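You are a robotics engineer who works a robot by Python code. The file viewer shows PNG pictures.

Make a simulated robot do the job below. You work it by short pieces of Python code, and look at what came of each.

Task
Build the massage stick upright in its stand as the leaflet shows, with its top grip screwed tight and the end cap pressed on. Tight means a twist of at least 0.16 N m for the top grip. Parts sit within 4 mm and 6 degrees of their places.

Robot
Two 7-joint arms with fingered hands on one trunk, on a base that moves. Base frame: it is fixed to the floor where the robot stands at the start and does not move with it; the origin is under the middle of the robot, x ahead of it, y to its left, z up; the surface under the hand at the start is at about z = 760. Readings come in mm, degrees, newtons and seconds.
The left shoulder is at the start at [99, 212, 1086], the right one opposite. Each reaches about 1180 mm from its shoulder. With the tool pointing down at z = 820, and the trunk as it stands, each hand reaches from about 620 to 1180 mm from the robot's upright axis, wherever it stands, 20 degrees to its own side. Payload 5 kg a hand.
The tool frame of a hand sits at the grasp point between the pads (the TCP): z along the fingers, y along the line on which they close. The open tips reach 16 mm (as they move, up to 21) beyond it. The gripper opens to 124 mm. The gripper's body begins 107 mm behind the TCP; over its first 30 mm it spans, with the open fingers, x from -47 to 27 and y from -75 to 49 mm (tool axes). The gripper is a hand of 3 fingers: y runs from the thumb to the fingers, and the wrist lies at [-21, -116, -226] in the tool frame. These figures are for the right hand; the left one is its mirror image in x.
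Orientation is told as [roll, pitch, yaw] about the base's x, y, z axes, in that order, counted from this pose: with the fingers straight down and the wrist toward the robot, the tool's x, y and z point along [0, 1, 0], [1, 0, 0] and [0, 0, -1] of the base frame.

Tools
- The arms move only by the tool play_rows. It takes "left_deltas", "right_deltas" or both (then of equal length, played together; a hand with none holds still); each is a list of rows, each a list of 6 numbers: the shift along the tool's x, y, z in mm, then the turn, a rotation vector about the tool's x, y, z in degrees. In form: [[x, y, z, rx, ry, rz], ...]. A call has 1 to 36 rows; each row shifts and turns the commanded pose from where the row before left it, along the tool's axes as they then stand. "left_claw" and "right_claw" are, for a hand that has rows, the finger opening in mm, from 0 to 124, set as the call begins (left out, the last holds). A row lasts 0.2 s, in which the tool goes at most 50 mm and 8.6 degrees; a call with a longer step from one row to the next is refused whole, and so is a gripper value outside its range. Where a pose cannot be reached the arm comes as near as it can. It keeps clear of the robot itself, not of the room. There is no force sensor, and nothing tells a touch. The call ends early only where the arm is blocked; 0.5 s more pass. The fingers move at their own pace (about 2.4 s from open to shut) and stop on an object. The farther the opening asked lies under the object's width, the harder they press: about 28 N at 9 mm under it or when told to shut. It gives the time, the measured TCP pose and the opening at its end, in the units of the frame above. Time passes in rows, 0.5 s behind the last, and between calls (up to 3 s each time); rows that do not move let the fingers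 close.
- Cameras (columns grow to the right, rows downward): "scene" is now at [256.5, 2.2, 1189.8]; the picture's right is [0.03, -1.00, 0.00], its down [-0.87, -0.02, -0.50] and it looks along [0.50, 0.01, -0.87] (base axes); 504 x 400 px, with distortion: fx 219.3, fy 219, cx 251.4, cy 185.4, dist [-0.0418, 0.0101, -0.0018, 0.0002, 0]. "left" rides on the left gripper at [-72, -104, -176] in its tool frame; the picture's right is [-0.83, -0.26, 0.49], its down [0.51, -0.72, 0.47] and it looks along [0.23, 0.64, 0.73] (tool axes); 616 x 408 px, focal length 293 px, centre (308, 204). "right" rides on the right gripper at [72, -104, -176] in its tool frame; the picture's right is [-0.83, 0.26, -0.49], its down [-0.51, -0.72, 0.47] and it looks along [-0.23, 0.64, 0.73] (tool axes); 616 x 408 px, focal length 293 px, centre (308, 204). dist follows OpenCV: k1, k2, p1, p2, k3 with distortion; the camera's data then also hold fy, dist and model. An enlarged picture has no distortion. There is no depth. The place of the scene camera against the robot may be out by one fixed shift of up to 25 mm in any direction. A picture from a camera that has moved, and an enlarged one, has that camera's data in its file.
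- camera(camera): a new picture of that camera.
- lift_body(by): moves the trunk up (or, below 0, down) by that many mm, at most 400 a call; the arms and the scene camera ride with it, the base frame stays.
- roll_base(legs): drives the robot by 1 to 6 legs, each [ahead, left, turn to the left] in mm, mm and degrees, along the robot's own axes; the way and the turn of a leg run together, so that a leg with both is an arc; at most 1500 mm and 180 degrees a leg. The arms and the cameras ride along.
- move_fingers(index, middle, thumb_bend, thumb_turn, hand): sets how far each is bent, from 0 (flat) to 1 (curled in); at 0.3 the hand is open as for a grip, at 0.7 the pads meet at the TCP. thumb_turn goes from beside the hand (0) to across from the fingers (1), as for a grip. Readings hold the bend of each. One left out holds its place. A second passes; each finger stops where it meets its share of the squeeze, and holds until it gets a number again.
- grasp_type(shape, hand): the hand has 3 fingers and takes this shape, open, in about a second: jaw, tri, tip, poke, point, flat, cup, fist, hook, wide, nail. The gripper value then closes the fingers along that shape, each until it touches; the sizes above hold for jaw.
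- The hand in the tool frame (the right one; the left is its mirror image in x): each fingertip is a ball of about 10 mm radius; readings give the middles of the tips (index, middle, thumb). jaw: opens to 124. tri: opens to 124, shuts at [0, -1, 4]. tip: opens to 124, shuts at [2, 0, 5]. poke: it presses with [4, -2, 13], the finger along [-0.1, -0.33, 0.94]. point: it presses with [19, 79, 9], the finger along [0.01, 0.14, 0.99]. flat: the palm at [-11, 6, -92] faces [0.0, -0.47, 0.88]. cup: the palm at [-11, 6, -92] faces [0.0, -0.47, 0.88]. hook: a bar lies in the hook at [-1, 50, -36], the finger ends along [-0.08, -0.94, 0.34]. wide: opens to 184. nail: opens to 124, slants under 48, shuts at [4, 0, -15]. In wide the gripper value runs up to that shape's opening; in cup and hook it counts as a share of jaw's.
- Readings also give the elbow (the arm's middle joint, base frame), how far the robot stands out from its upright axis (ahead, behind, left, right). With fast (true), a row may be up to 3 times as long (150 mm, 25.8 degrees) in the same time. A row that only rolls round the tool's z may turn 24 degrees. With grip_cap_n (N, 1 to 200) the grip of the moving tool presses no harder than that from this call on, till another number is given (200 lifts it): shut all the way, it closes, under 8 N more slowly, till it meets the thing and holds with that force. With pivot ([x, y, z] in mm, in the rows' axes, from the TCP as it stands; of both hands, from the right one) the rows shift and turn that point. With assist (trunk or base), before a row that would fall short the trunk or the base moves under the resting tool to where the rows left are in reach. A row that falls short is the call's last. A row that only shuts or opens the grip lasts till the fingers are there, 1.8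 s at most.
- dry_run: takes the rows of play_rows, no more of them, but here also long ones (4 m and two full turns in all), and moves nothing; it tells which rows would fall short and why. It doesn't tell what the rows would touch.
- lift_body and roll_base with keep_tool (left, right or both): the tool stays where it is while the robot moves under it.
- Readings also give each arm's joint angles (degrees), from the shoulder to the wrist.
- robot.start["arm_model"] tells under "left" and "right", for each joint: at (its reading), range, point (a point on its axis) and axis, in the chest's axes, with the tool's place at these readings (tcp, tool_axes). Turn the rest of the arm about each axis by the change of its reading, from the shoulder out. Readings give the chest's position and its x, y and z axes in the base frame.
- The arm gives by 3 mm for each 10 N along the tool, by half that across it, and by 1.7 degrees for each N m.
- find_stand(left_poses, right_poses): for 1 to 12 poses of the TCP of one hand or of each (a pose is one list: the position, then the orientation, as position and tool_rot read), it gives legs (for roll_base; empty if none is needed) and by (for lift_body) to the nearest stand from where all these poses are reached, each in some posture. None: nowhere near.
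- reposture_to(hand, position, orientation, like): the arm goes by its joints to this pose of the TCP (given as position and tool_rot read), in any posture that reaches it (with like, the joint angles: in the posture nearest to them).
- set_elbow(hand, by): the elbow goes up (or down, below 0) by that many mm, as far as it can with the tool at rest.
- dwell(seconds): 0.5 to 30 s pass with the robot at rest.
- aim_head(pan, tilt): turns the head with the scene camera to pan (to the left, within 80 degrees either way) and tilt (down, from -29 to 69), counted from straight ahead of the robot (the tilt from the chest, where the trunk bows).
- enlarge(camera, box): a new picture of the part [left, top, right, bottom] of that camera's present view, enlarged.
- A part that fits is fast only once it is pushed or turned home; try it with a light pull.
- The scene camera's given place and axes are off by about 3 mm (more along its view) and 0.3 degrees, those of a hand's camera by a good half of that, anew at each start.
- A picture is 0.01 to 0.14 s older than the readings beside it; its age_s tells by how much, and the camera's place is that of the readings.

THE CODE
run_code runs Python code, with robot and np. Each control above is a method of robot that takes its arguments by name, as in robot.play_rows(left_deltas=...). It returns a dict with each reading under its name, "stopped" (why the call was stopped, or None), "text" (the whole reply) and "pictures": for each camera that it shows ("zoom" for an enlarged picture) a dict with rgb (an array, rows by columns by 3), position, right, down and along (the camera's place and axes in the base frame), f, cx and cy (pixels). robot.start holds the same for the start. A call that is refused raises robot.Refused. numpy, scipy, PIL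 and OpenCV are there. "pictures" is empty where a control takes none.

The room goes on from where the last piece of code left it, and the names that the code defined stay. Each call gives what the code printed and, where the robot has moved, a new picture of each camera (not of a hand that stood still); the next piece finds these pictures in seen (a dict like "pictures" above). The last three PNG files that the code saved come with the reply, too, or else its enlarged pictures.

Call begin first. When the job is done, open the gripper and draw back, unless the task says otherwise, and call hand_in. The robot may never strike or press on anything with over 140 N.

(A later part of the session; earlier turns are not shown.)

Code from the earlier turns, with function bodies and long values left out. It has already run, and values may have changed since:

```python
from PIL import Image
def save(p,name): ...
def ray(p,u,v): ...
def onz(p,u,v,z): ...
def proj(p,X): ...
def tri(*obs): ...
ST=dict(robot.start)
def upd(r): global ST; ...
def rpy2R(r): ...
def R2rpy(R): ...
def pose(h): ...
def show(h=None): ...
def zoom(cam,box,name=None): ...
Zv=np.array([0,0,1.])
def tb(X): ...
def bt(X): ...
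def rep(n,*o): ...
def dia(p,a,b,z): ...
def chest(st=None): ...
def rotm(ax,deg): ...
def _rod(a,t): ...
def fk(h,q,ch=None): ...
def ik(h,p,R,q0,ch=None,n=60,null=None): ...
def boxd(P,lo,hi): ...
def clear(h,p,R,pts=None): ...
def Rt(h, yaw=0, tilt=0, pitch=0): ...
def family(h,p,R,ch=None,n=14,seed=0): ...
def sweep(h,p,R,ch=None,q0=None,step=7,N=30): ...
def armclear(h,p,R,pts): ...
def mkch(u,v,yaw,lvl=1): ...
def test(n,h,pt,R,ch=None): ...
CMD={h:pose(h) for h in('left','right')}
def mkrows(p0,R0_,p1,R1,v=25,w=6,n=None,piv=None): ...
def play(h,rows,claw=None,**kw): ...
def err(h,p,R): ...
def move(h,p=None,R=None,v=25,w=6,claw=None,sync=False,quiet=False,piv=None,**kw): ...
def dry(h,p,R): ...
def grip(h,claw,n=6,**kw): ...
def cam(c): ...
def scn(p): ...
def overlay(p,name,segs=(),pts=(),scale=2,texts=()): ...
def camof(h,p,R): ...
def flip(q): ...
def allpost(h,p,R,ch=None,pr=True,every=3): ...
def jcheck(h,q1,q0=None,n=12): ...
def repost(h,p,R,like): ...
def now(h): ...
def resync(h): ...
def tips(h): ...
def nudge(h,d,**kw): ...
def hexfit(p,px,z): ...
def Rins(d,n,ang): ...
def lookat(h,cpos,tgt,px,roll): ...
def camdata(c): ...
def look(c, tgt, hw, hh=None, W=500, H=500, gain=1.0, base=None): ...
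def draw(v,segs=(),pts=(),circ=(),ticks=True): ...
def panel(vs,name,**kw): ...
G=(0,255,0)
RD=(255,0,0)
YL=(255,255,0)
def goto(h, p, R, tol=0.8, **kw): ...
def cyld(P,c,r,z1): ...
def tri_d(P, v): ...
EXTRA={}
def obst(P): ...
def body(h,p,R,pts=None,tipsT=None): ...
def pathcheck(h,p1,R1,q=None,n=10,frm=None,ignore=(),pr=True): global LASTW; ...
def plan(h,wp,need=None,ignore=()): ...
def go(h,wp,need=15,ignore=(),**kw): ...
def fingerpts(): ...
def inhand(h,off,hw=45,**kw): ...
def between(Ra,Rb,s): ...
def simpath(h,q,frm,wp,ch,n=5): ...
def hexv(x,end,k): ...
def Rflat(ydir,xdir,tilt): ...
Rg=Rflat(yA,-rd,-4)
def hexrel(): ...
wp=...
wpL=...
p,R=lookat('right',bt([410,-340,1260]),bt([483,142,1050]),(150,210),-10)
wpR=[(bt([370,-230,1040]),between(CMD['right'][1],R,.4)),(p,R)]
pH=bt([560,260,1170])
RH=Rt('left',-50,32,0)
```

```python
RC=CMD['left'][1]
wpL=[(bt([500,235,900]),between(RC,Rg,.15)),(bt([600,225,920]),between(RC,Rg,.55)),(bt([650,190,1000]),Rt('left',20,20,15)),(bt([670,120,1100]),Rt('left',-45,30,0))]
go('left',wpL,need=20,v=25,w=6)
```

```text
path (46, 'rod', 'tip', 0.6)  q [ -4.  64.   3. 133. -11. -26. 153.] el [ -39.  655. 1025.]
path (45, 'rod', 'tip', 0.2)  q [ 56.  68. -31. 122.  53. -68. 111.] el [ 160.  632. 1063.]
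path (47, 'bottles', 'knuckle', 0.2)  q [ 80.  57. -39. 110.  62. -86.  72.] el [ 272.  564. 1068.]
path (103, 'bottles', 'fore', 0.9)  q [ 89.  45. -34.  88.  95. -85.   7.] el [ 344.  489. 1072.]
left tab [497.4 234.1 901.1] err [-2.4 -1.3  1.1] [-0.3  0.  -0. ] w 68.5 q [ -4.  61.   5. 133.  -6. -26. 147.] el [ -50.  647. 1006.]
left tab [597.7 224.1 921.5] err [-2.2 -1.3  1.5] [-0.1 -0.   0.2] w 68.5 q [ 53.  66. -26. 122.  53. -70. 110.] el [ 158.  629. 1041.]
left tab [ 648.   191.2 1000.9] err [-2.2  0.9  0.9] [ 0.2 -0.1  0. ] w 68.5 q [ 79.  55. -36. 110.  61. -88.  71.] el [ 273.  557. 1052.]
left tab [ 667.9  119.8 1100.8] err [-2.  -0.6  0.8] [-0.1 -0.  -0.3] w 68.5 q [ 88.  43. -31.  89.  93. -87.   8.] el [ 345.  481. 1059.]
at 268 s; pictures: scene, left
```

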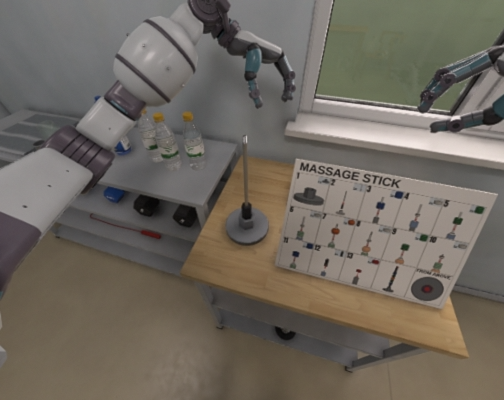

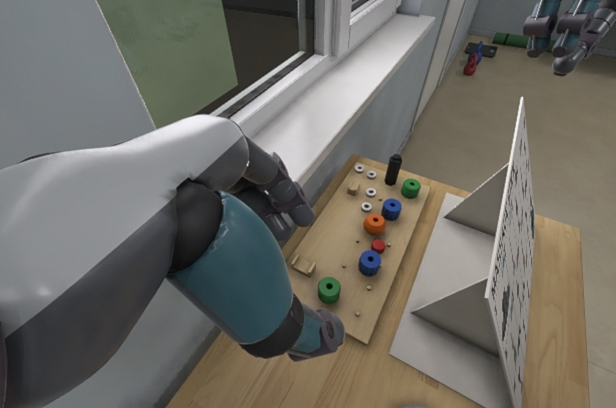

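```python
TIPS=False
cp,cR=chest()
def best(h,pt,R,ch):
    p=bt(pt);f=sweep(h,p,R,ch,q0=[110,40,-110,90,130,-40,-20] if h=='left' else [110,40,-110,90,-50,40,130],step=10)
    if not f: return 'unreach'
    c=[(armclear(h,p,R,pts)[0],int(pts[3][2])) for q,pts in f];ok=[z for a,z in c if a>25]
    return (clear(h,p,R)[0],max(c)[0],(min(ok),max(ok)) if ok else None,int(f[0][0][3]))
PT0={'b1':(656,-90),'g1':(701,-11),'or':(683,-190),'b2':(666,-248),'g2':(648,-332)}
for dx,dz in[(0,0),(100,60),(150,60)]:
    ch=(cp+[dx,0,dz],cR);print('base dx',dx)
    for n,c in PT0.items():
        for yaw in(-35,-50): print('  ',n,yaw,best('left',[*c,792],Rt('left',yaw,32),ch))
    for z in(1125,885):
        for yaw in(-20,-50): print('   rod',z,yaw,best('left',[483,142,z],Rt('left',yaw,32),ch))
TIPS=True
```

```text
base dx 0
   b1 -35 ((28, 'leaf', 'cam'), 29, (1098, 1229), 86)
   b1 -50 ((48, 'table', 'fing'), 49, (988, 1208), 77)
   g1 -35 ((41, 'sill', 'knuckle'), 55, (884, 1217), 80)
   g1 -50 ((32, 'sill', 'flange'), 55, (885, 1198), 70)
   or -35 ((48, 'table', 'fing'), 22, None, 76)
   or -50 ((48, 'sill', 'flange'), 40, (1052, 1193), 66)
   b2 -35 ((37, 'leaf', 'cam'), 1, None, 75)
   b2 -50 ((48, 'table', 'fing'), 9, None, 65)
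   g2 -35 ((21, 'leaf', 'cam'), -11, None, 71)
   g2 -50 ((44, 'leaf', 'cam'), 2, None, 60)
   rod 1125 -20 ((69, 'rod', 'fing'), 259, (897, 1294), 129)
   rod 1125 -50 ((69, 'rod', 'fing'), 253, (931, 1350), 115)
   rod 885 -20 ((24, 'rod', 'knuckle'), 176, (757, 1258), 126)
   rod 885 -50 ((24, 'rod', 'knuckle'), 121, (794, 1297), 113)
base dx 100
   b1 -35 ((28, 'leaf', 'cam'), 56, (1278, 1312), 99)
   b1 -50 ((48, 'table', 'fing'), 79, (942, 1255), 91)
   g1 -35 ((41, 'sill', 'knuckle'), 59, (878, 1260), 93)
   g1 -50 ((32, 'sill', 'flange'), 55, (872, 963), 85)
   or -35 ((48, 'table', 'fing'), 55, (1279, 1319), 90)
   or -50 ((48, 'sill', 'flange'), 78, (981, 1246), 82)
   b2 -35 ((37, 'leaf', 'cam'), 41, (1287, 1321), 89)
   b2 -50 ((48, 'table', 'fing'), 58, (1013, 1247), 81)
   g2 -35 ((21, 'leaf', 'cam'), 28, (1298, 1319), 85)
   g2 -50 ((44, 'leaf', 'cam'), 47, (1152, 1245), 77)
   rod 1125 -20 ((69, 'rod', 'fing'), 259, (1262, 1295), 143)
   rod 1125 -50 ((69, 'rod', 'fing'), 253, (923, 1323), 130)
   rod 885 -20 ((24, 'rod', 'knuckle'), 176, (798, 1274), 135)
   rod 885 -50 ((24, 'rod', 'knuckle'), 124, (820, 1298), 123)
base dx 150
   b1 -35 ((28, 'leaf', 'cam'), 71, (1287, 1318), 106)
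   b1 -50 ((48, 'table', 'fing'), 73, (913, 1263), 99)
   g1 -35 ((41, 'sill', 'knuckle'), 53, (857, 974), 101)
   g1 -50 ((32, 'sill', 'flange'), 49, (853, 926), 94)
   or -35 ((48, 'table', 'fing'), 69, (1292, 1325), 98)
   or -50 ((48, 'sill', 'flange'), 89, (928, 1257), 91)
   b2 -35 ((37, 'leaf', 'cam'), 55, (1309, 1329), 97)
   b2 -50 ((48, 'table', 'fing'), 76, (945, 1261), 90)
   g2 -35 ((21, 'leaf', 'cam'), 43, (1321, 1331), 93)
   g2 -50 ((44, 'leaf', 'cam'), 66, (1066, 1264), 86)
   rod 1125 -20 unreach
   rod 1125 -50 ((69, 'rod', 'fing'), 264, (1280, 1513), 136)
   rod 885 -20 ((24, 'rod', 'knuckle'), 176, (842, 1258), 140)
   rod 885 -50 ((24, 'rod', 'knuckle'), 124, (818, 1279), 129)
at 268 s; pictures: none, as the robot has not moved
```

```python
r=upd(robot.lift_body(by=60,keep_tool='both'))
r=upd(robot.roll_base(legs=[[100,0,0]],keep_tool='both'));show();resync('left');resync('right');now('left');now('right')
r=upd(robot.grasp_type(shape='tri',hand='left'))
grip('left',58,n=1)
def elbow(h,z):
    r=upd(robot.set_elbow(hand=h,by=float(z-ST[h+'_elbow'][2])));resync(h);print('elbow',tb(ST[h+'_elbow']),np.round(ST[h+'_joint angles']))
elbow('left',1330)
Rp=Rt('left',-48,32)
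go('left',[(bt([665,-50,1000]),Rp),(bt([660,-60,900]),Rp)],need=20)
```

```text
left [640.1, 220.0, 1099.8] [-30.0, 0.1, -36.3] w 68.5 q [69.5, 52.5, -29.1, 104.0, 95.5, -78.7, 10.4] el [267.3, 579.2, 1096.2]
right [564.5, -113.2, 1163.5] [18.6, -35.2, 60.4] w 20.5 q [94.8, 69.9, -70.9, 119.3, -42.0, 34.1, 140.4] el [216.8, -649.3, 1232.4]
t 272.4 stopped None base [-30.3, 2.0, 0.0] chest [10.1, 0.1, 1291.9] [0.9196, 0.0, -0.3928]
clear [(109, 'bottles', 'fore'), (120, 'wall', 'knuckle'), (131, 'rod', 'tip')] elz 1096.2
clear [(107, 'leaf', 'tip'), (211, 'fin', 'tip'), (279, 'wall', 'fing')] elz 1232.4
left width 57.9 [0.51, 0.52, 0.51, 1.0] [[-11.5, 37.5, 5.6], [12.2, 38.2, 4.5], [0.1, -40.6, 3.3]]
elbow [ 347.6  587.2 1323.4] [ 126.   66. -106.  104.  126.  -48.   -2.]
path (92, 'leaf', 'tip', 0.7)  q [ 118.   48. -109.  101.  121.  -33.    4.] el [ 450.  481. 1299.]
path (77, 'leaf', 'cam', 1.0)  q [ 109.   45. -110.   97.  120.  -27.   -1.] el [ 461.  462. 1248.]
left tab [ 662.1  -51.6 1000.6] err [-2.6 -2.1  0.6] [ 0.2 -0.2 -0.2] w 57.7 q [ 118.   48. -109.  101.  121.  -33.    4.] el [ 452.  483. 1302.]
left tab [659.3 -60.  899.7] err [-0.7 -0.1 -0.3] [-0.   0.1 -0.3] w 57.7 q [ 110.   45. -110.   97.  120.  -27.   -1.] el [ 463.  463. 1251.]
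at 282 s; pictures: scene, left
```

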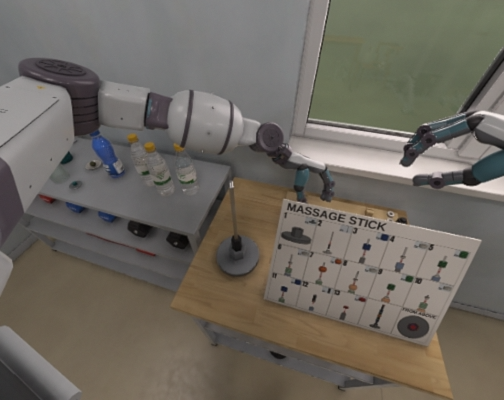

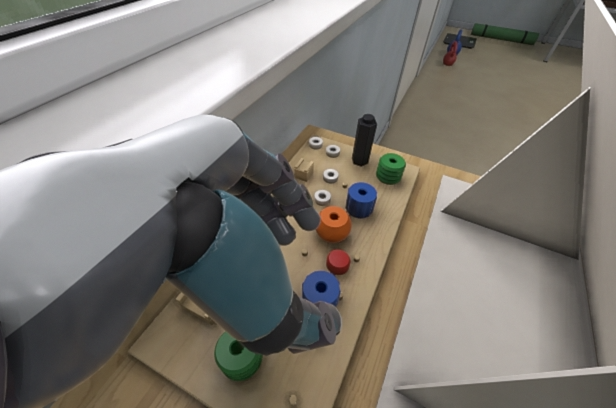

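```python
L=cam('left')
c=onz(L,321,286,802);print(tb(c),'cap',tb(onz(L,339,256,784)),'or',tb(onz(L,334,216,803)),'b2',tb(onz(L,362,192,802)),'g1',tb(onz(L,235,348,802)))
v=look('left',c,35,gain=1.5);v2=look('left',onz(L,339,256,780),35,gain=1.5)
panel([v,v2],'z1.png',circ=[(c,6.5,G),(c,18,G),(c-[0,0,34],19,YL),(onz(L,339,256,784),12,G)])
```

```text
[659.5 -98.  802. ] cap [ 659.4 -151.7  784. ] or [ 684.8 -191.   803. ] b2 [ 667.9 -248.9  802. ] g1 [703.2  -7.8 802. ]
at 282 s; pictures: z1.png
```

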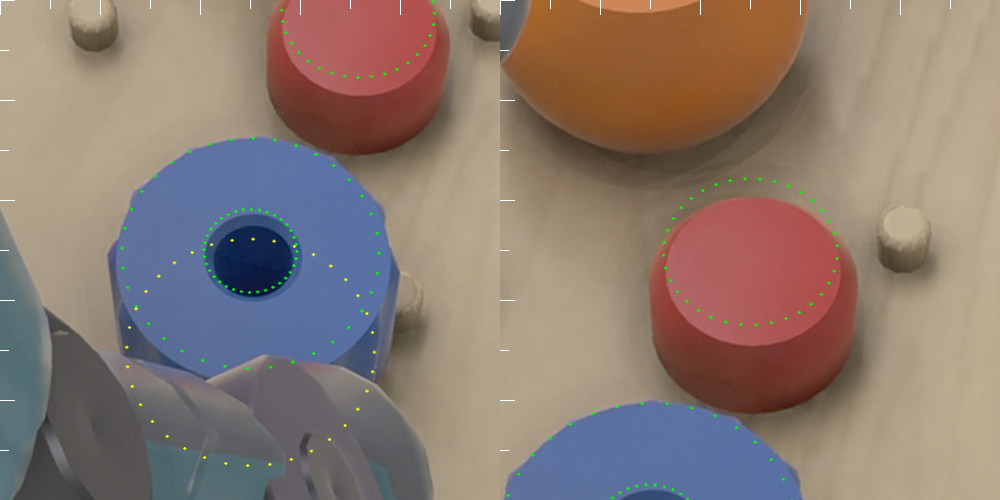

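```python
C=onz(v,253,257,802);print(tb(C))
Rp=Rt('left',-48,30)
AX=np.array([0,0.8,4.])
def pickpose(C,zg,R,ax=AX): return np.array([C[0],C[1],zg])-R@ax
pg=pickpose(C,789.5,Rp)
go('left',[(pg+[0,0,45],Rp)],need=15,claw=54,v=20)
v=look('left',C,35,gain=1.5)
go('left',[(pg+[0,0,20],Rp)],need=5,v=10)
go('left',[(pg,Rp)],need=0,v=7)
print(tips('left')-tb(C))
v2=look('left',C-[0,0,10],45,gain=1.5)
panel([v,v2],'z1.png',circ=[(C,6.5,G),(C,18,G)])
```

```text
[658.8 -97.1 802. ]
path (40, 'leaf', 'cam', 1.0)  q [ 107.   39. -113.   93.  116.  -22.    1.] el [ 483.  420. 1225.]
left tab [658.5 -94.8 838. ] err [-1.3  0.2  0. ] [ 0.2  0.1 -0.4] w 54.2 q [ 106.   39. -113.   93.  116.  -22.    1.] el [ 484.  417. 1225.]
path (32, 'table', 'tip', 1.0)  q [ 104.   39. -112.   91.  116.  -21.   -1.] el [ 483.  416. 1207.]
left tab [659.3 -93.2 810.8] err [-0.8  1.9 -2.2] [ 0.3  0.  -0.4] w 54.2 q [ 104.   38. -112.   91.  117.  -21.   -2.] el [ 486.  414. 1208.]
path (12, 'table', 'tip', 1.0)  q [ 102.   38. -112.   90.  117.  -20.   -3.] el [ 483.  412. 1193.]
left tab [659.  -95.6 792.1] err [-0.7 -0.5 -0.9] [ 0.2 -0.1 -0.4] w 54.2 q [ 102.   38. -111.   90.  117.  -21.   -3.] el [ 481.  412. 1190.]
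[[ 14.9 -35.7  -8.8]
 [ 31.1 -20.3 -19.2]
 [-25.9  28.6 -11.7]]
at 285 s; pictures: scene, left, z1.png
```

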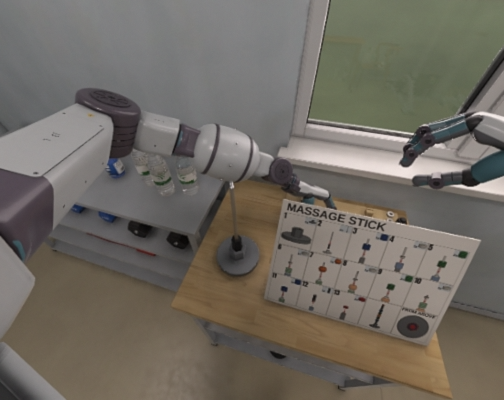

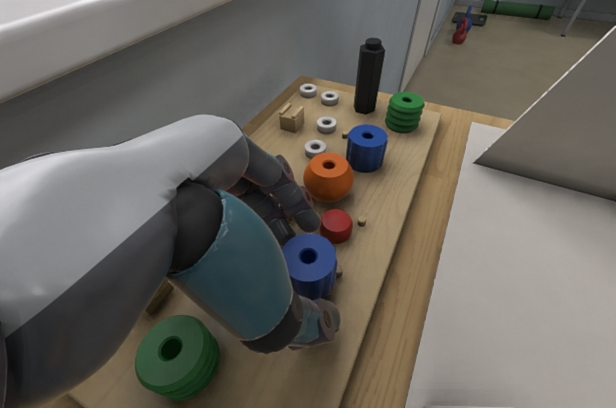

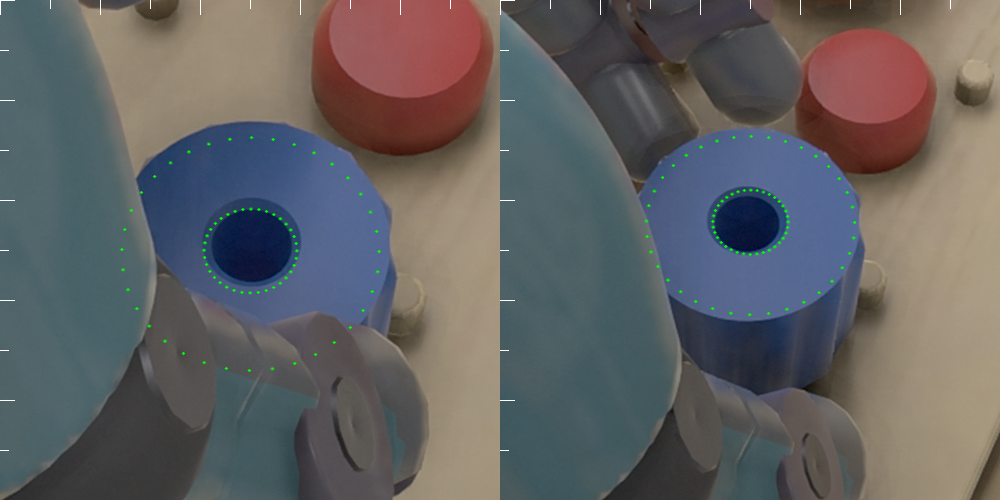

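```python
grip('left',0,n=2,grip_cap_n=9);grip('left',None,n=3)
p,R=pose('left');cT=R.T@(C-p);dT=R.T@Zv
v1=look('left',C-[0,0,10],40,gain=1.5);i1=draw(v1,circ=[(C,6.5,G),(C,19,G)])
nudge('left',[0,0,20],v=7);print(ST['left_width'],ST['left_fingertips'])
p,R=pose('left');v2=look('left',p+R@cT-[0,0,10],40,gain=1.5);i2=draw(v2,circ=[(p+R@cT,6.5,G),(p+R@cT,19,G)])
upd(robot.dwell(seconds=3));print(ST['left_width'],ST['left_fingertips'])
p,R=pose('left');v3=look('left',p+R@cT-[0,0,10],40,gain=1.5);i3=draw(v3,circ=[(p+R@cT,6.5,G),(p+R@cT,19,G)])
Image.fromarray(np.hstack([i1,i2,i3])).save('z1.png')
```

```text
left width 34.0 [0.61, 0.6, 0.58, 1.0] [[-12.2, 24.1, 4.8], [12.7, 25.1, 4.4], [0.4, -27.8, 3.1]]
left width 33.4 [0.61, 0.6, 0.58, 1.0] [[-13.6, 24.0, 5.1], [12.7, 25.1, 4.4], [-0.3, -28.4, 3.7]]
left tab [660.6 -95.  812. ] err [ 0.8  0.3 -1. ] [ 0.3  0.  -0.3] w 32.7 q [ 104.   39. -113.   92.  116.  -21.   -1.] el [ 484.  415. 1208.]
32.7 [[-13.6, 24.0, 5.1], [12.7, 25.1, 4.4], [0.4, -29.0, 3.1]]
32.7 [[-13.6, 24.0, 5.1], [12.7, 25.1, 4.4], [0.4, -29.0, 3.1]]
at 292 s; pictures: scene, left, z1.png
```

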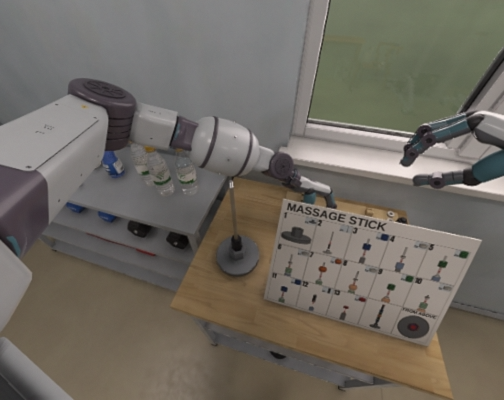

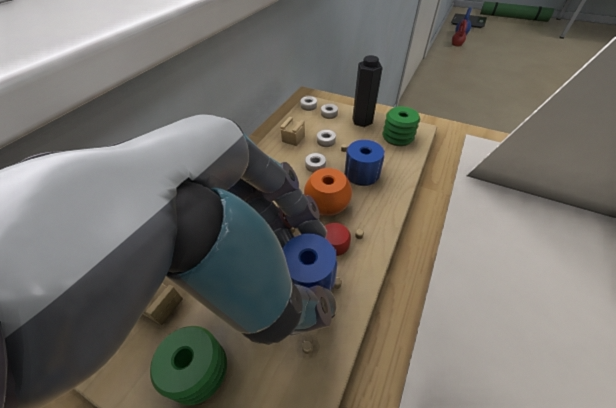

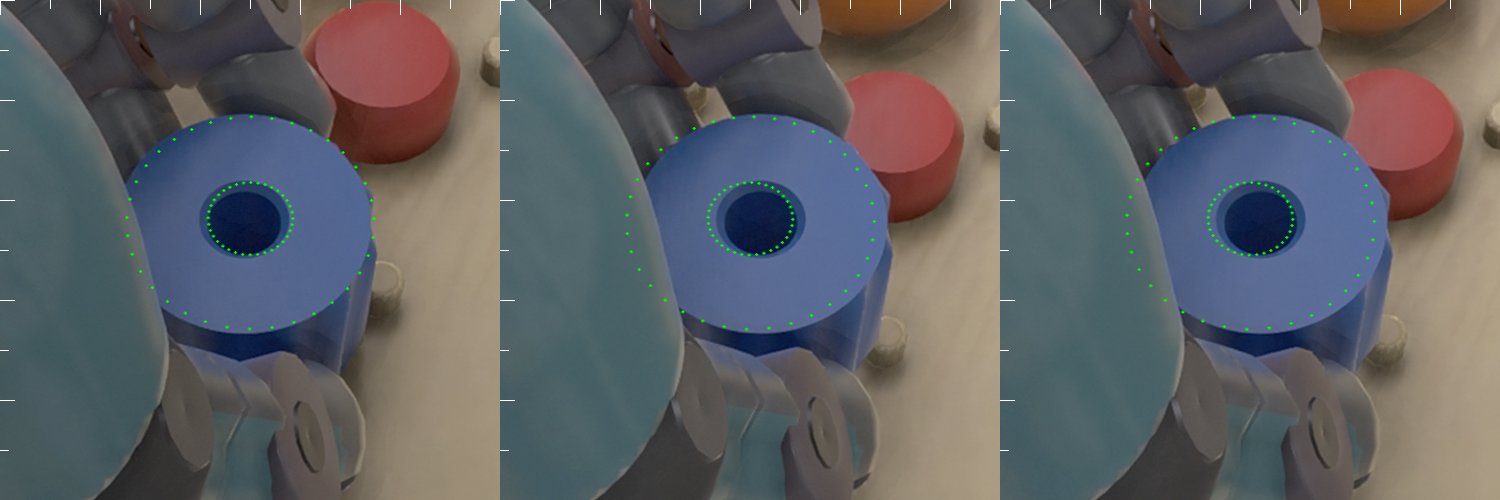

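```python
TIP=bt([483.5,142,1096])
Rr_=Rt('left',-48,25)
def overrod(R,botT,gap): return TIP+[0,0,gap]-R@botT
bT=cT-dT*34
wp=[(bt([660,-70,960]),Rp),(bt([620,60,1130]),Rr_),(overrod(Rr_,bT,25),Rr_)]
go('left',wp,need=10,ignore=[('rod','tip')],v=25,quiet=True);now('left');show('left')
r=upd(robot.aim_head(pan=28,tilt=30))
def views(z=18,hw=40,cams=('scene','right','left'),gain=1.5):
    return [look(cn,TIP+[0,0,z],hw,gain=gain) for cn in cams]
vs=views(25,45);panel(vs,'z1.png',segs=[(TIP-[0,0,50],TIP+[0,0,80],G)])
```

```text
path (39, 'leaf', 'cam', 0.1)  q [ 118.   45. -113.  101.  117.  -28.    6.] el [ 465.  460. 1296.]
path (77, 'leaf', 'tip', 0.5)  q [ 135.   62. -111.  113.  119.  -44.    8.] el [ 357.  572. 1363.]
path (109, 'leaf', 'tip', 0.5)  q [ 142.   83. -112.  131.  115.  -52.   12.] el [ 219.  655. 1316.]
clear [(30, 'rod', 'tip'), (130, 'leaf', 'tip'), (247, 'fin', 'tip')] elz 1319.4
left [455.9, 214.3, 1143.3] [-25.0, 0.2, -39.6] w 32.6 q [135.5, 82.5, -107.2, 130.9, 114.1, -52.2, 11.1] el [117.3, 681.1, 1319.4]
t 298.7 stopped None base [-30.5, 2.0, 0.0] chest [7.2, 0.3, 1297.1] [0.9241, 0.0, -0.3821]
at 300 s; pictures: scene, left, z1.png
```

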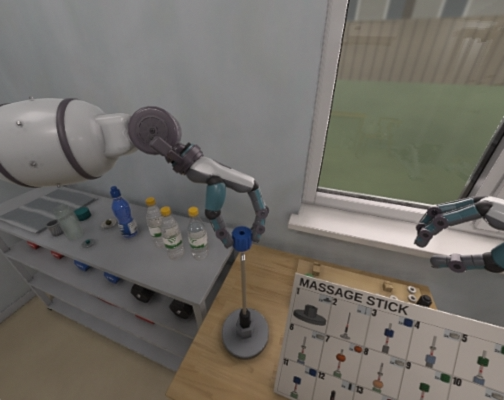

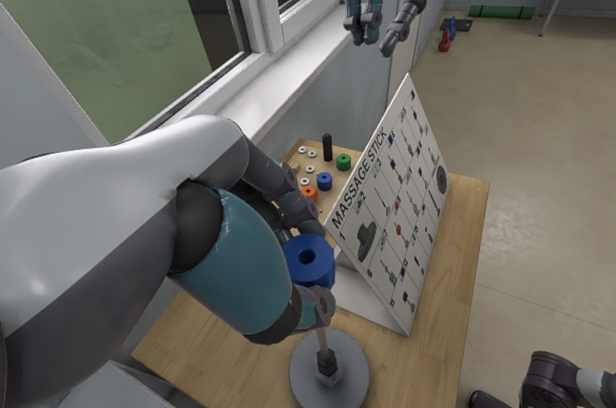

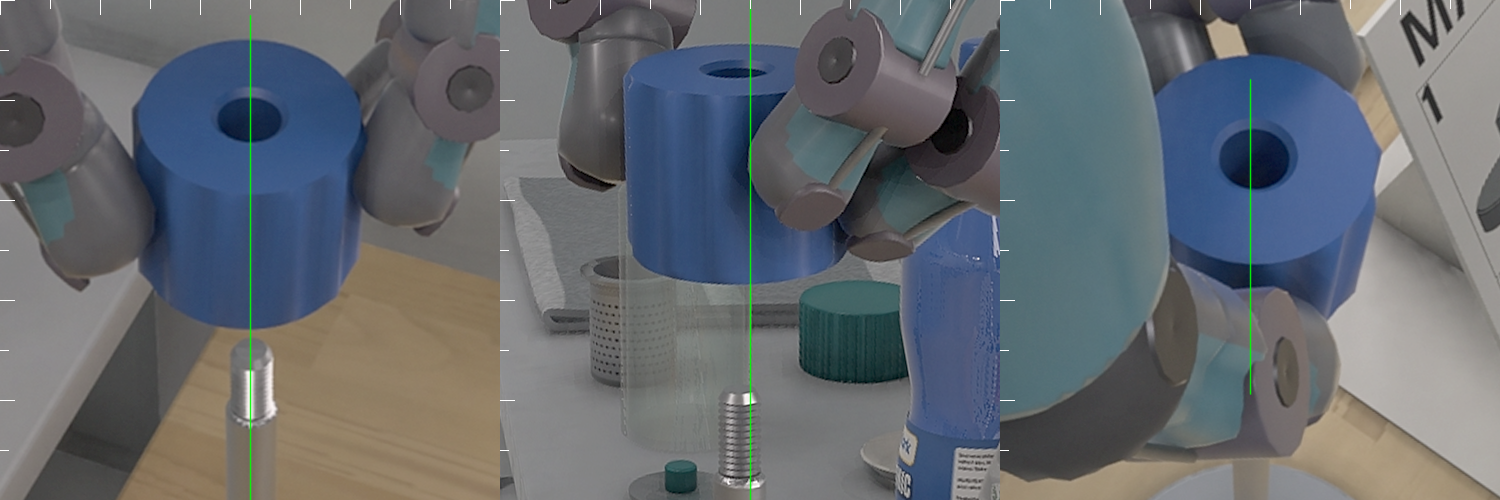

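```python
nudge('left',[0.2,-0.5,-20],v=10,quiet=True)
nudge('left',[0,0,-32],v=4)
vs=views(0,45);panel(vs,'z1.png',segs=[(TIP-[0,0,50],TIP+[0,0,80],G)])
```

```text
left tab [ 481.8  142.3 1091.6] err [-0.8  0.3 -1.1] [ 0.1  0.1 -0.3] w 31.8 q [ 130.   83. -109.  131.  110.  -47.    9.] el [ 221.  658. 1306.]
at 303 s; pictures: scene, left, z1.png
```

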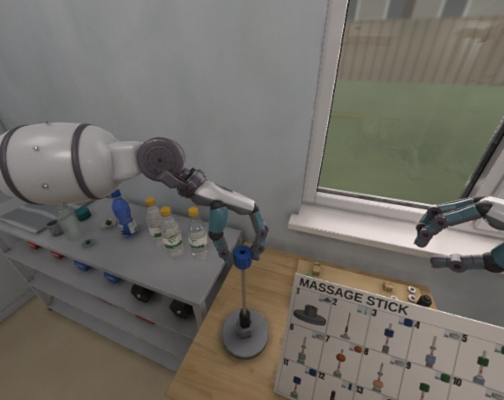

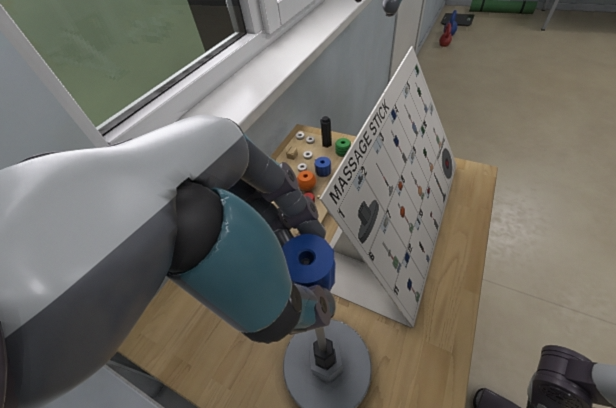

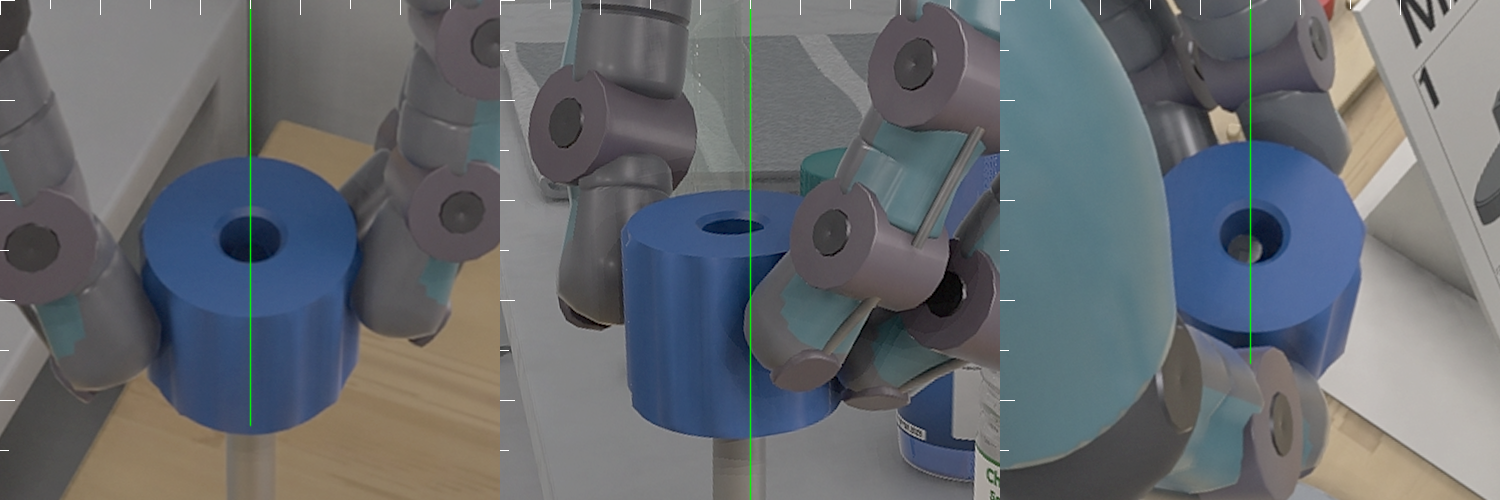

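```python
nudge('left',[0.5,0,-78],v=8)
vs=views(-30,70,cams=('scene','right'));panel(vs,'z1.png',segs=[(TIP-[0,0,150],TIP+[0,0,80],G)]);now('left')
```

```text
left tab [ 482.6  142.9 1012.8] err [-0.6  1.  -1.9] [-0.   0.1 -0.3] w 31.8 q [ 120.   81. -111.  130.  104.  -40.    6.] el [ 229.  652. 1298.]
clear [(7, 'rod', 'tip'), (65, 'leaf', 'fing'), (164, 'fin', 'tip')] elz 1297.5
at 306 s; pictures: scene, left, z1.png
```

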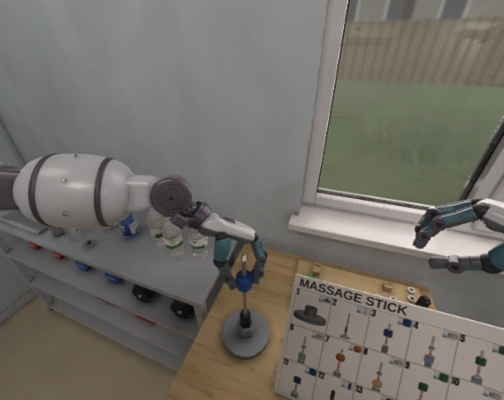

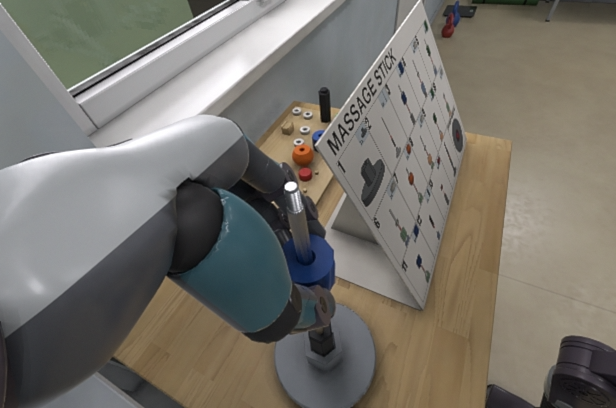

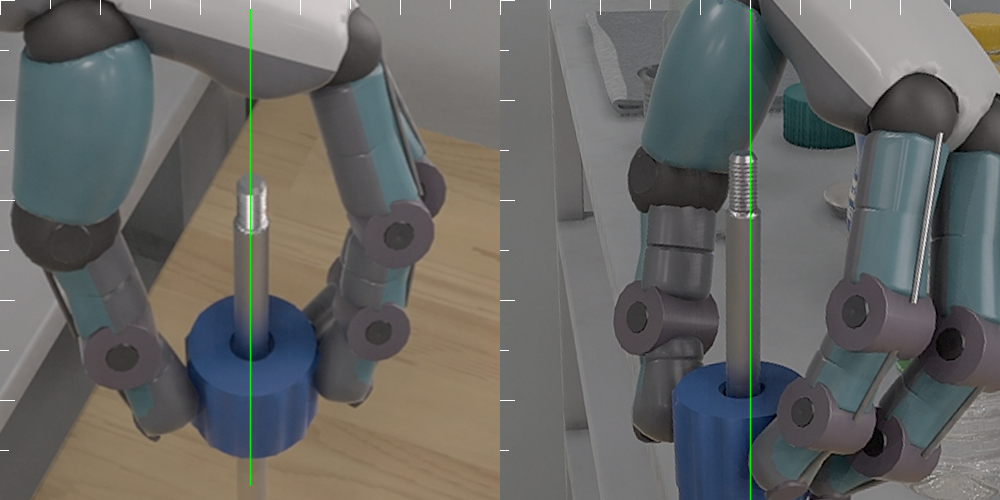

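```python
def botz(): p,R=CMD['left'];return (p+R@bT)[2]
print(botz())
go('left',[(CMD['left'][0]-[0,0,50],CMD['left'][1])],need=10,ignore=['rod'],v=8)
vs=views(-30,70,cams=('scene','right'));panel(vs,'z1.png',segs=[(TIP-[0,0,150],TIP+[0,0,80],G)])
dz=botz()-872
go('left',[(CMD['left'][0]-[0,0,dz],CMD['left'][1])],need=10,ignore=['rod'],v=8)
vs=views(-215,45);vs+=views(0,30,cams=('scene',));panel(vs,'z2.png',segs=[(TIP-[0,0,300],TIP+[0,0,80],G)])
```

```text
991.0
path (59, 'leaf', 'fing', 0.5)  q [ 116.   80. -114.  129.  101.  -34.    5.] el [ 242.  648. 1288.]
left tab [481.6 142.5 962.3] err [-1.5  0.5 -2.4] [ 0.1  0.1 -0.4] w 31.8 q [ 117.   81. -112.  129.  101.  -36.    5.] el [ 242.  650. 1279.]
path (57, 'stand', 'tip', 1.0)  q [ 111.   78. -116.  126.   98.  -28.    3.] el [ 261.  641. 1265.]
left tab [481.6 143.2 896.3] err [-1.6  1.2  0.6] [-0.   0.1 -0.2] w 31.4 q [ 112.   78. -117.  126.   99.  -28.    2.] el [ 258.  640. 1268.]
at 310 s; pictures: scene, left, z1.png, z2.png
```

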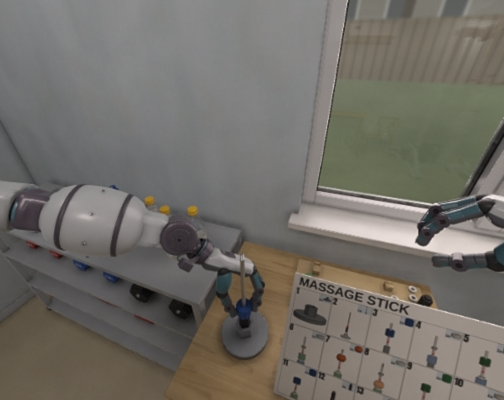

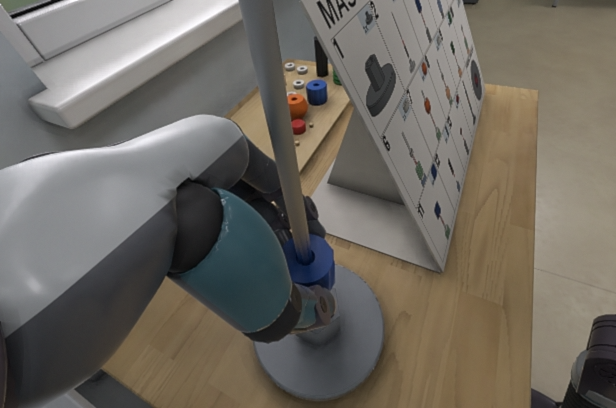

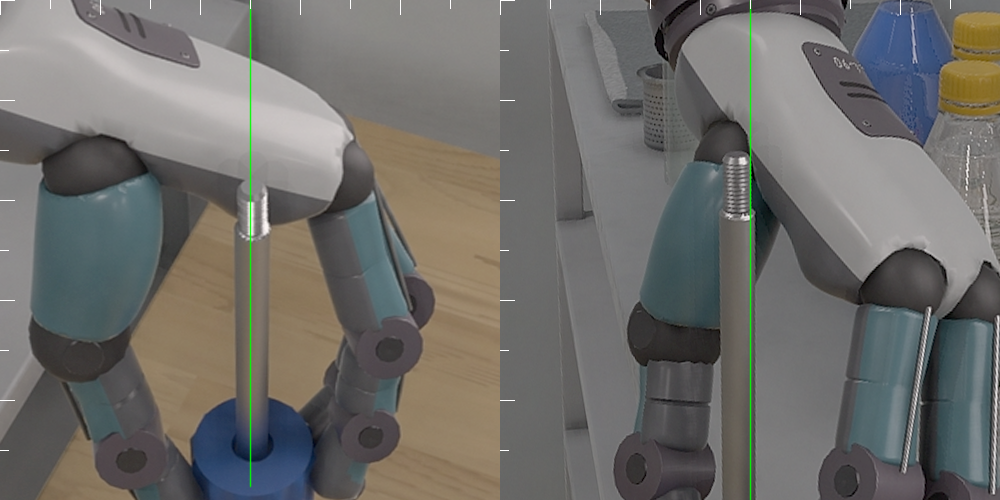

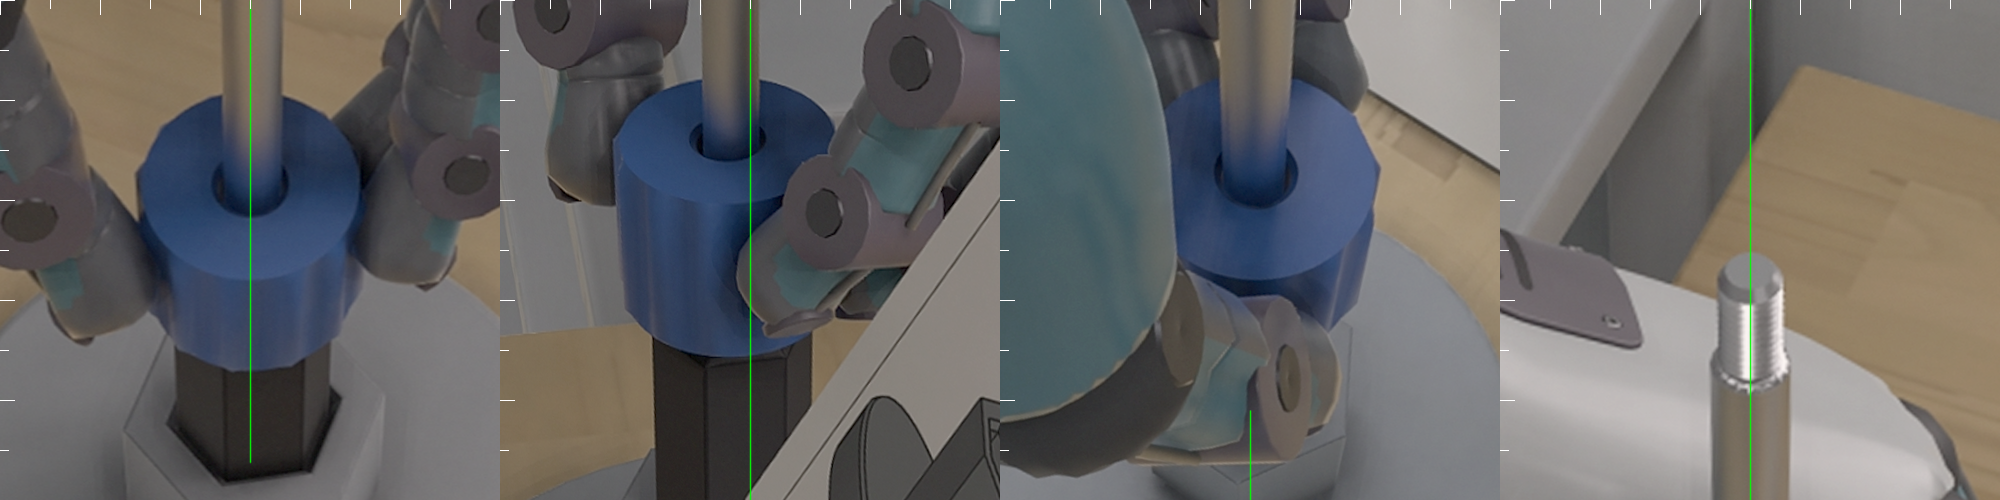

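```python
nudge('left',[0,0,-4],v=4,quiet=True)
grip('left',42,n=1);grip('left',62,n=1)
def retreat(d=55):
    p,R=CMD['left'];hx=R[:,0]*[1,1,0];hx/=np.linalg.norm(hx)
    move('left',p+hx*d+[0,0,25],v=15,quiet=True)
retreat()
vs=views(-215,45);panel(vs,'z2.png',segs=[(TIP-[0,0,300],TIP+[0,0,80],G)])
```

```text
left width 40.3 [0.57, 0.56, 0.57, 1.0] [[-11.9, 29.6, 4.7], [12.0, 30.8, 5.2], [0.2, -33.7, 3.4]]
left width 60.2 [0.5, 0.5, 0.51, 1.0] [[-11.7, 41.6, 5.4], [12.6, 40.6, 5.8], [0.2, -42.1, 4.0]]
at 314 s; pictures: scene, left, z2.png
```

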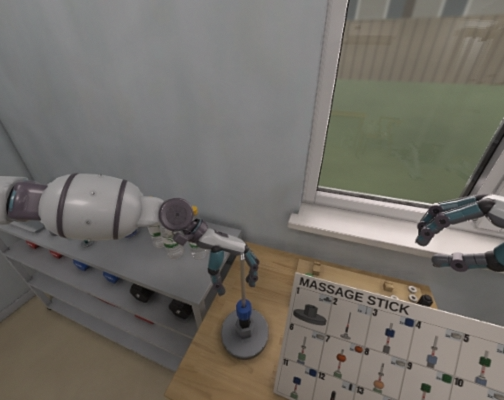

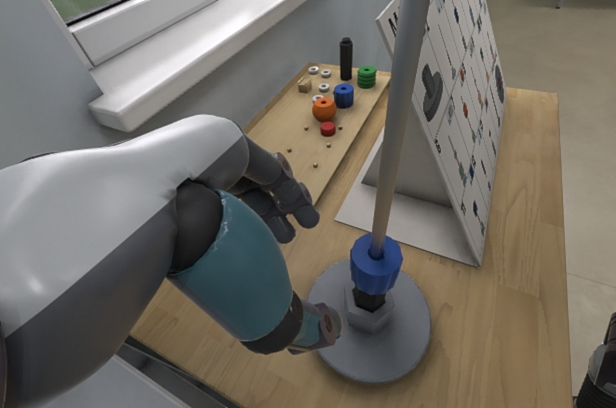

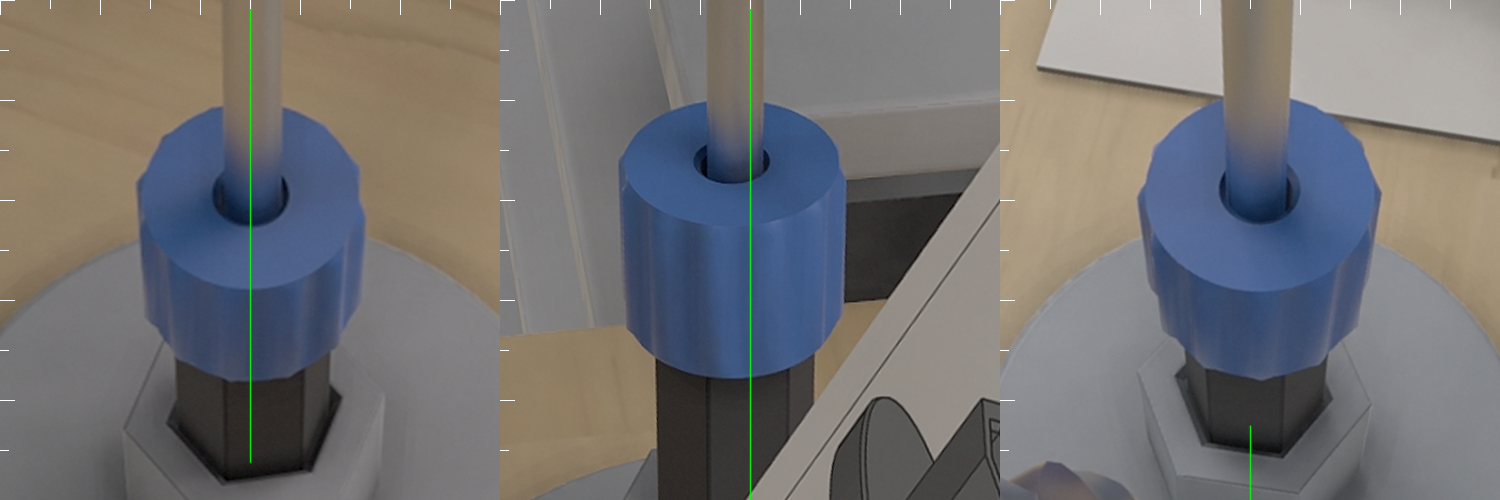

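```python
EXTRA['stack']=((483,142),22,903)
p,R=CMD['left']
go('left',[(p+[0,0,210],R),(bt([570,150,1190]),Rt('left',-75,25))],need=5,v=30,quiet=True)
ims=[]
for sh,w in[('nail',34),('nail',22),('tip',22)]:
    upd(robot.grasp_type(shape=sh,hand='left'));grip('left',w,n=2)
    p,R=pose('left');v=look('scene',p+R@[0,0,-20],55,W=600,H=500,gain=1.4)
    segs=[(p+R@[0,y,-50],p+R@[0,y,20],YL if y==0 else (0,160,255)) for y in range(-40,41,20)]+[(p+R@[0,-50,zz],p+R@[0,50,zz],YL if zz==0 else (0,160,255)) for zz in(-20,-10,0,10)]
    ims.append(draw(v,segs=segs,pts=[(p+R@np.array(t),RD) for t in ST['left_fingertips']]))
print(R.T@v['along']*100)
Image.fromarray(np.hstack(ims)).save('z1.png')
```

```text
path (40, 'stack', 'tip', 0.1)  q [ 128.   83. -101.  125.  117.  -54.    4.] el [ 221.  657. 1302.]
path (55, 'rod', 'tip', 0.1)  q [128.  67. -96. 107. 135. -72. -22.] el [ 333.  597. 1337.]
left width 33.8 [0.7, 0.93, 0.5, 1.0] [[-4.0, 27.0, -14.3], [13.4, -4.1, -57.0], [-2.7, -28.8, -16.2]]
left width 22.5 [0.72, 0.93, 0.5, 1.0] [[-5.5, 20.1, -15.1], [13.4, -4.1, -57.0], [-3.5, -21.7, -16.9]]
left width 22.1 [0.62, 0.93, 0.63, 1.0] [[-2.0, 21.3, 5.1], [13.4, -4.1, -57.0], [0.2, -21.7, 4.1]]
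[99.4 -5.7  9.8]
at 328 s; pictures: scene, left, z1.png
```

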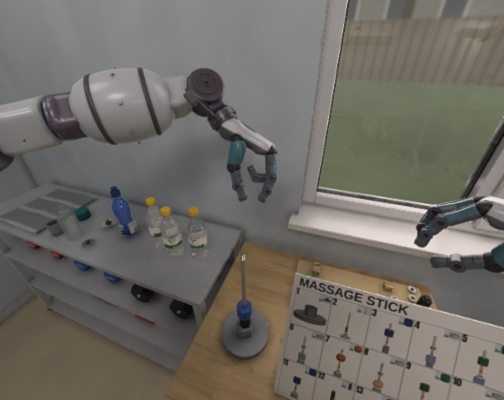

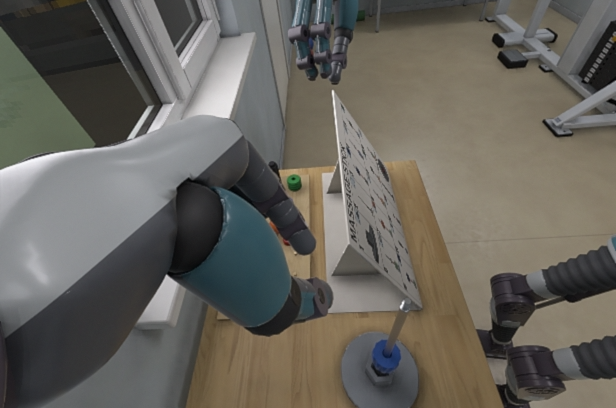

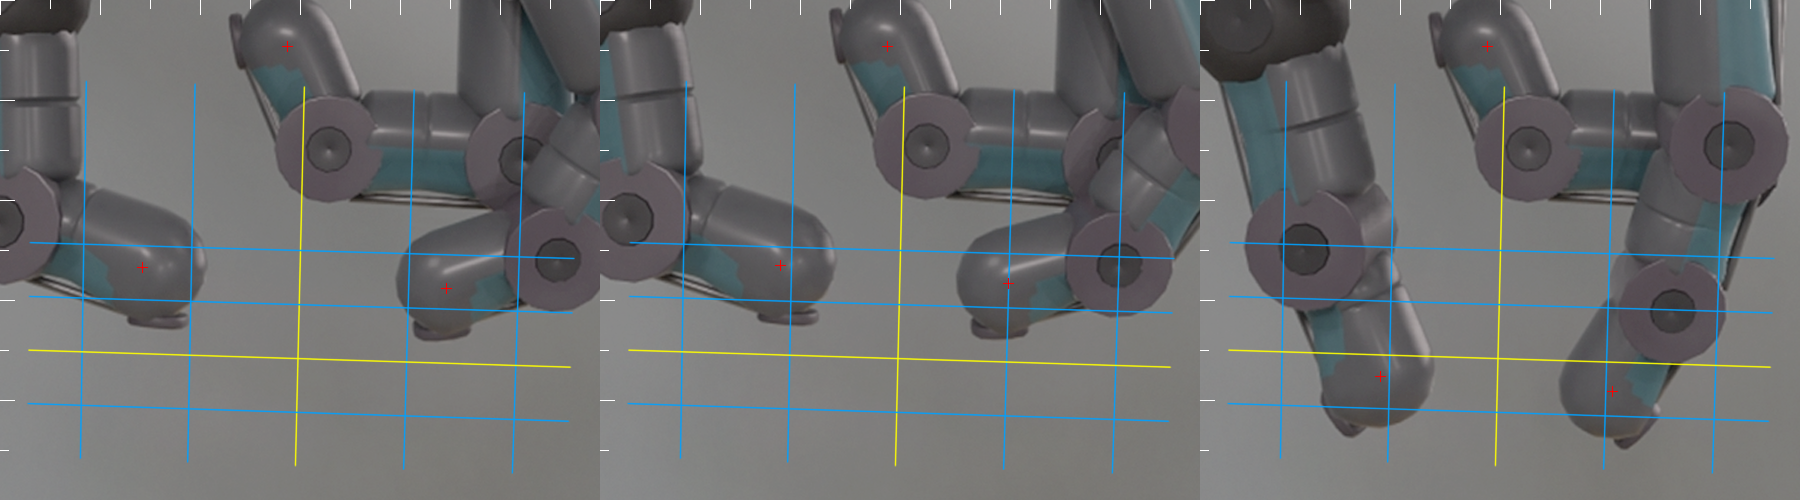

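```python
p,R=lookat('right',bt([400,-450,1290]),bt([483,142,1050]),(150,210),-10)
resync('right');go('right',[(p,R)],need=30,v=30)
Rp=Rt('left',-70,12)
grip('left',32,n=1)
go('left',[(bt([690,0,1100]),Rp),(bt([715,-190,930]),Rp),(bt([718,-215,850]),Rp)],need=20,v=30)
L=cam('left')
v=look('left',bt([730,-255,778]),55,W=800,H=600,gain=1.2);panel([v],'z1.png',circ=[(bt([720,-239,778]),12,G),(bt([727,-287,778]),12,G)])
```

```text
path (110, 'leaf', 'tip', 0.1)  q [ 90.  77. -64. 112. -29.  47. 129.] el [  59. -687. 1250.]
right tab [ 528.4 -300.6 1200.4] err [0.2 0.4 1.6] [0.  0.  0.2] w 20.5 q [ 90.  77. -63. 112. -29.  47. 129.] el [  59. -687. 1250.]
left width 30.8 [0.59, 0.93, 0.6, 1.0] [[-1.0, 25.5, 4.4], [13.4, -4.1, -57.0], [0.4, -27.2, 4.2]]
path (96, 'wall', 'wrist', 1.0)  q [ 122.   48. -100.   98.  118.  -53.  -17.] el [ 446.  484. 1342.]
path (57, 'sill', 'fing', 1.0)  q [ 111.   26. -105.   82.  111.  -39.  -13.] el [ 526.  312. 1265.]
path (34, 'sill', 'knuckle', 1.0)  q [ 105.   21. -105.   75.  110.  -36.  -16.] el [ 528.  275. 1215.]
left tab [ 688.8   -0.5 1099.6] err [-1.2 -0.7 -0.4] [ 0.4  0.2 -0.4] w 30.6 q [ 123.   48. -101.   97.  118.  -53.  -17.] el [ 446.  480. 1347.]
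left tab [ 713.  -190.5  929.3] err [-1.9 -0.8 -0.7] [ 0.4  0.2 -0.4] w 30.6 q [ 112.   25. -106.   82.  112.  -39.  -13.] el [ 526.  307. 1268.]
left tab [ 717.2 -216.7  847.4] err [-0.6 -1.8 -2.6] [ 0.3  0.1 -0.4] w 30.6 q [ 106.   21. -106.   75.  111.  -36.  -17.] el [ 530.  272. 1219.]
at 336 s; pictures: scene, right, left, z1.png
```

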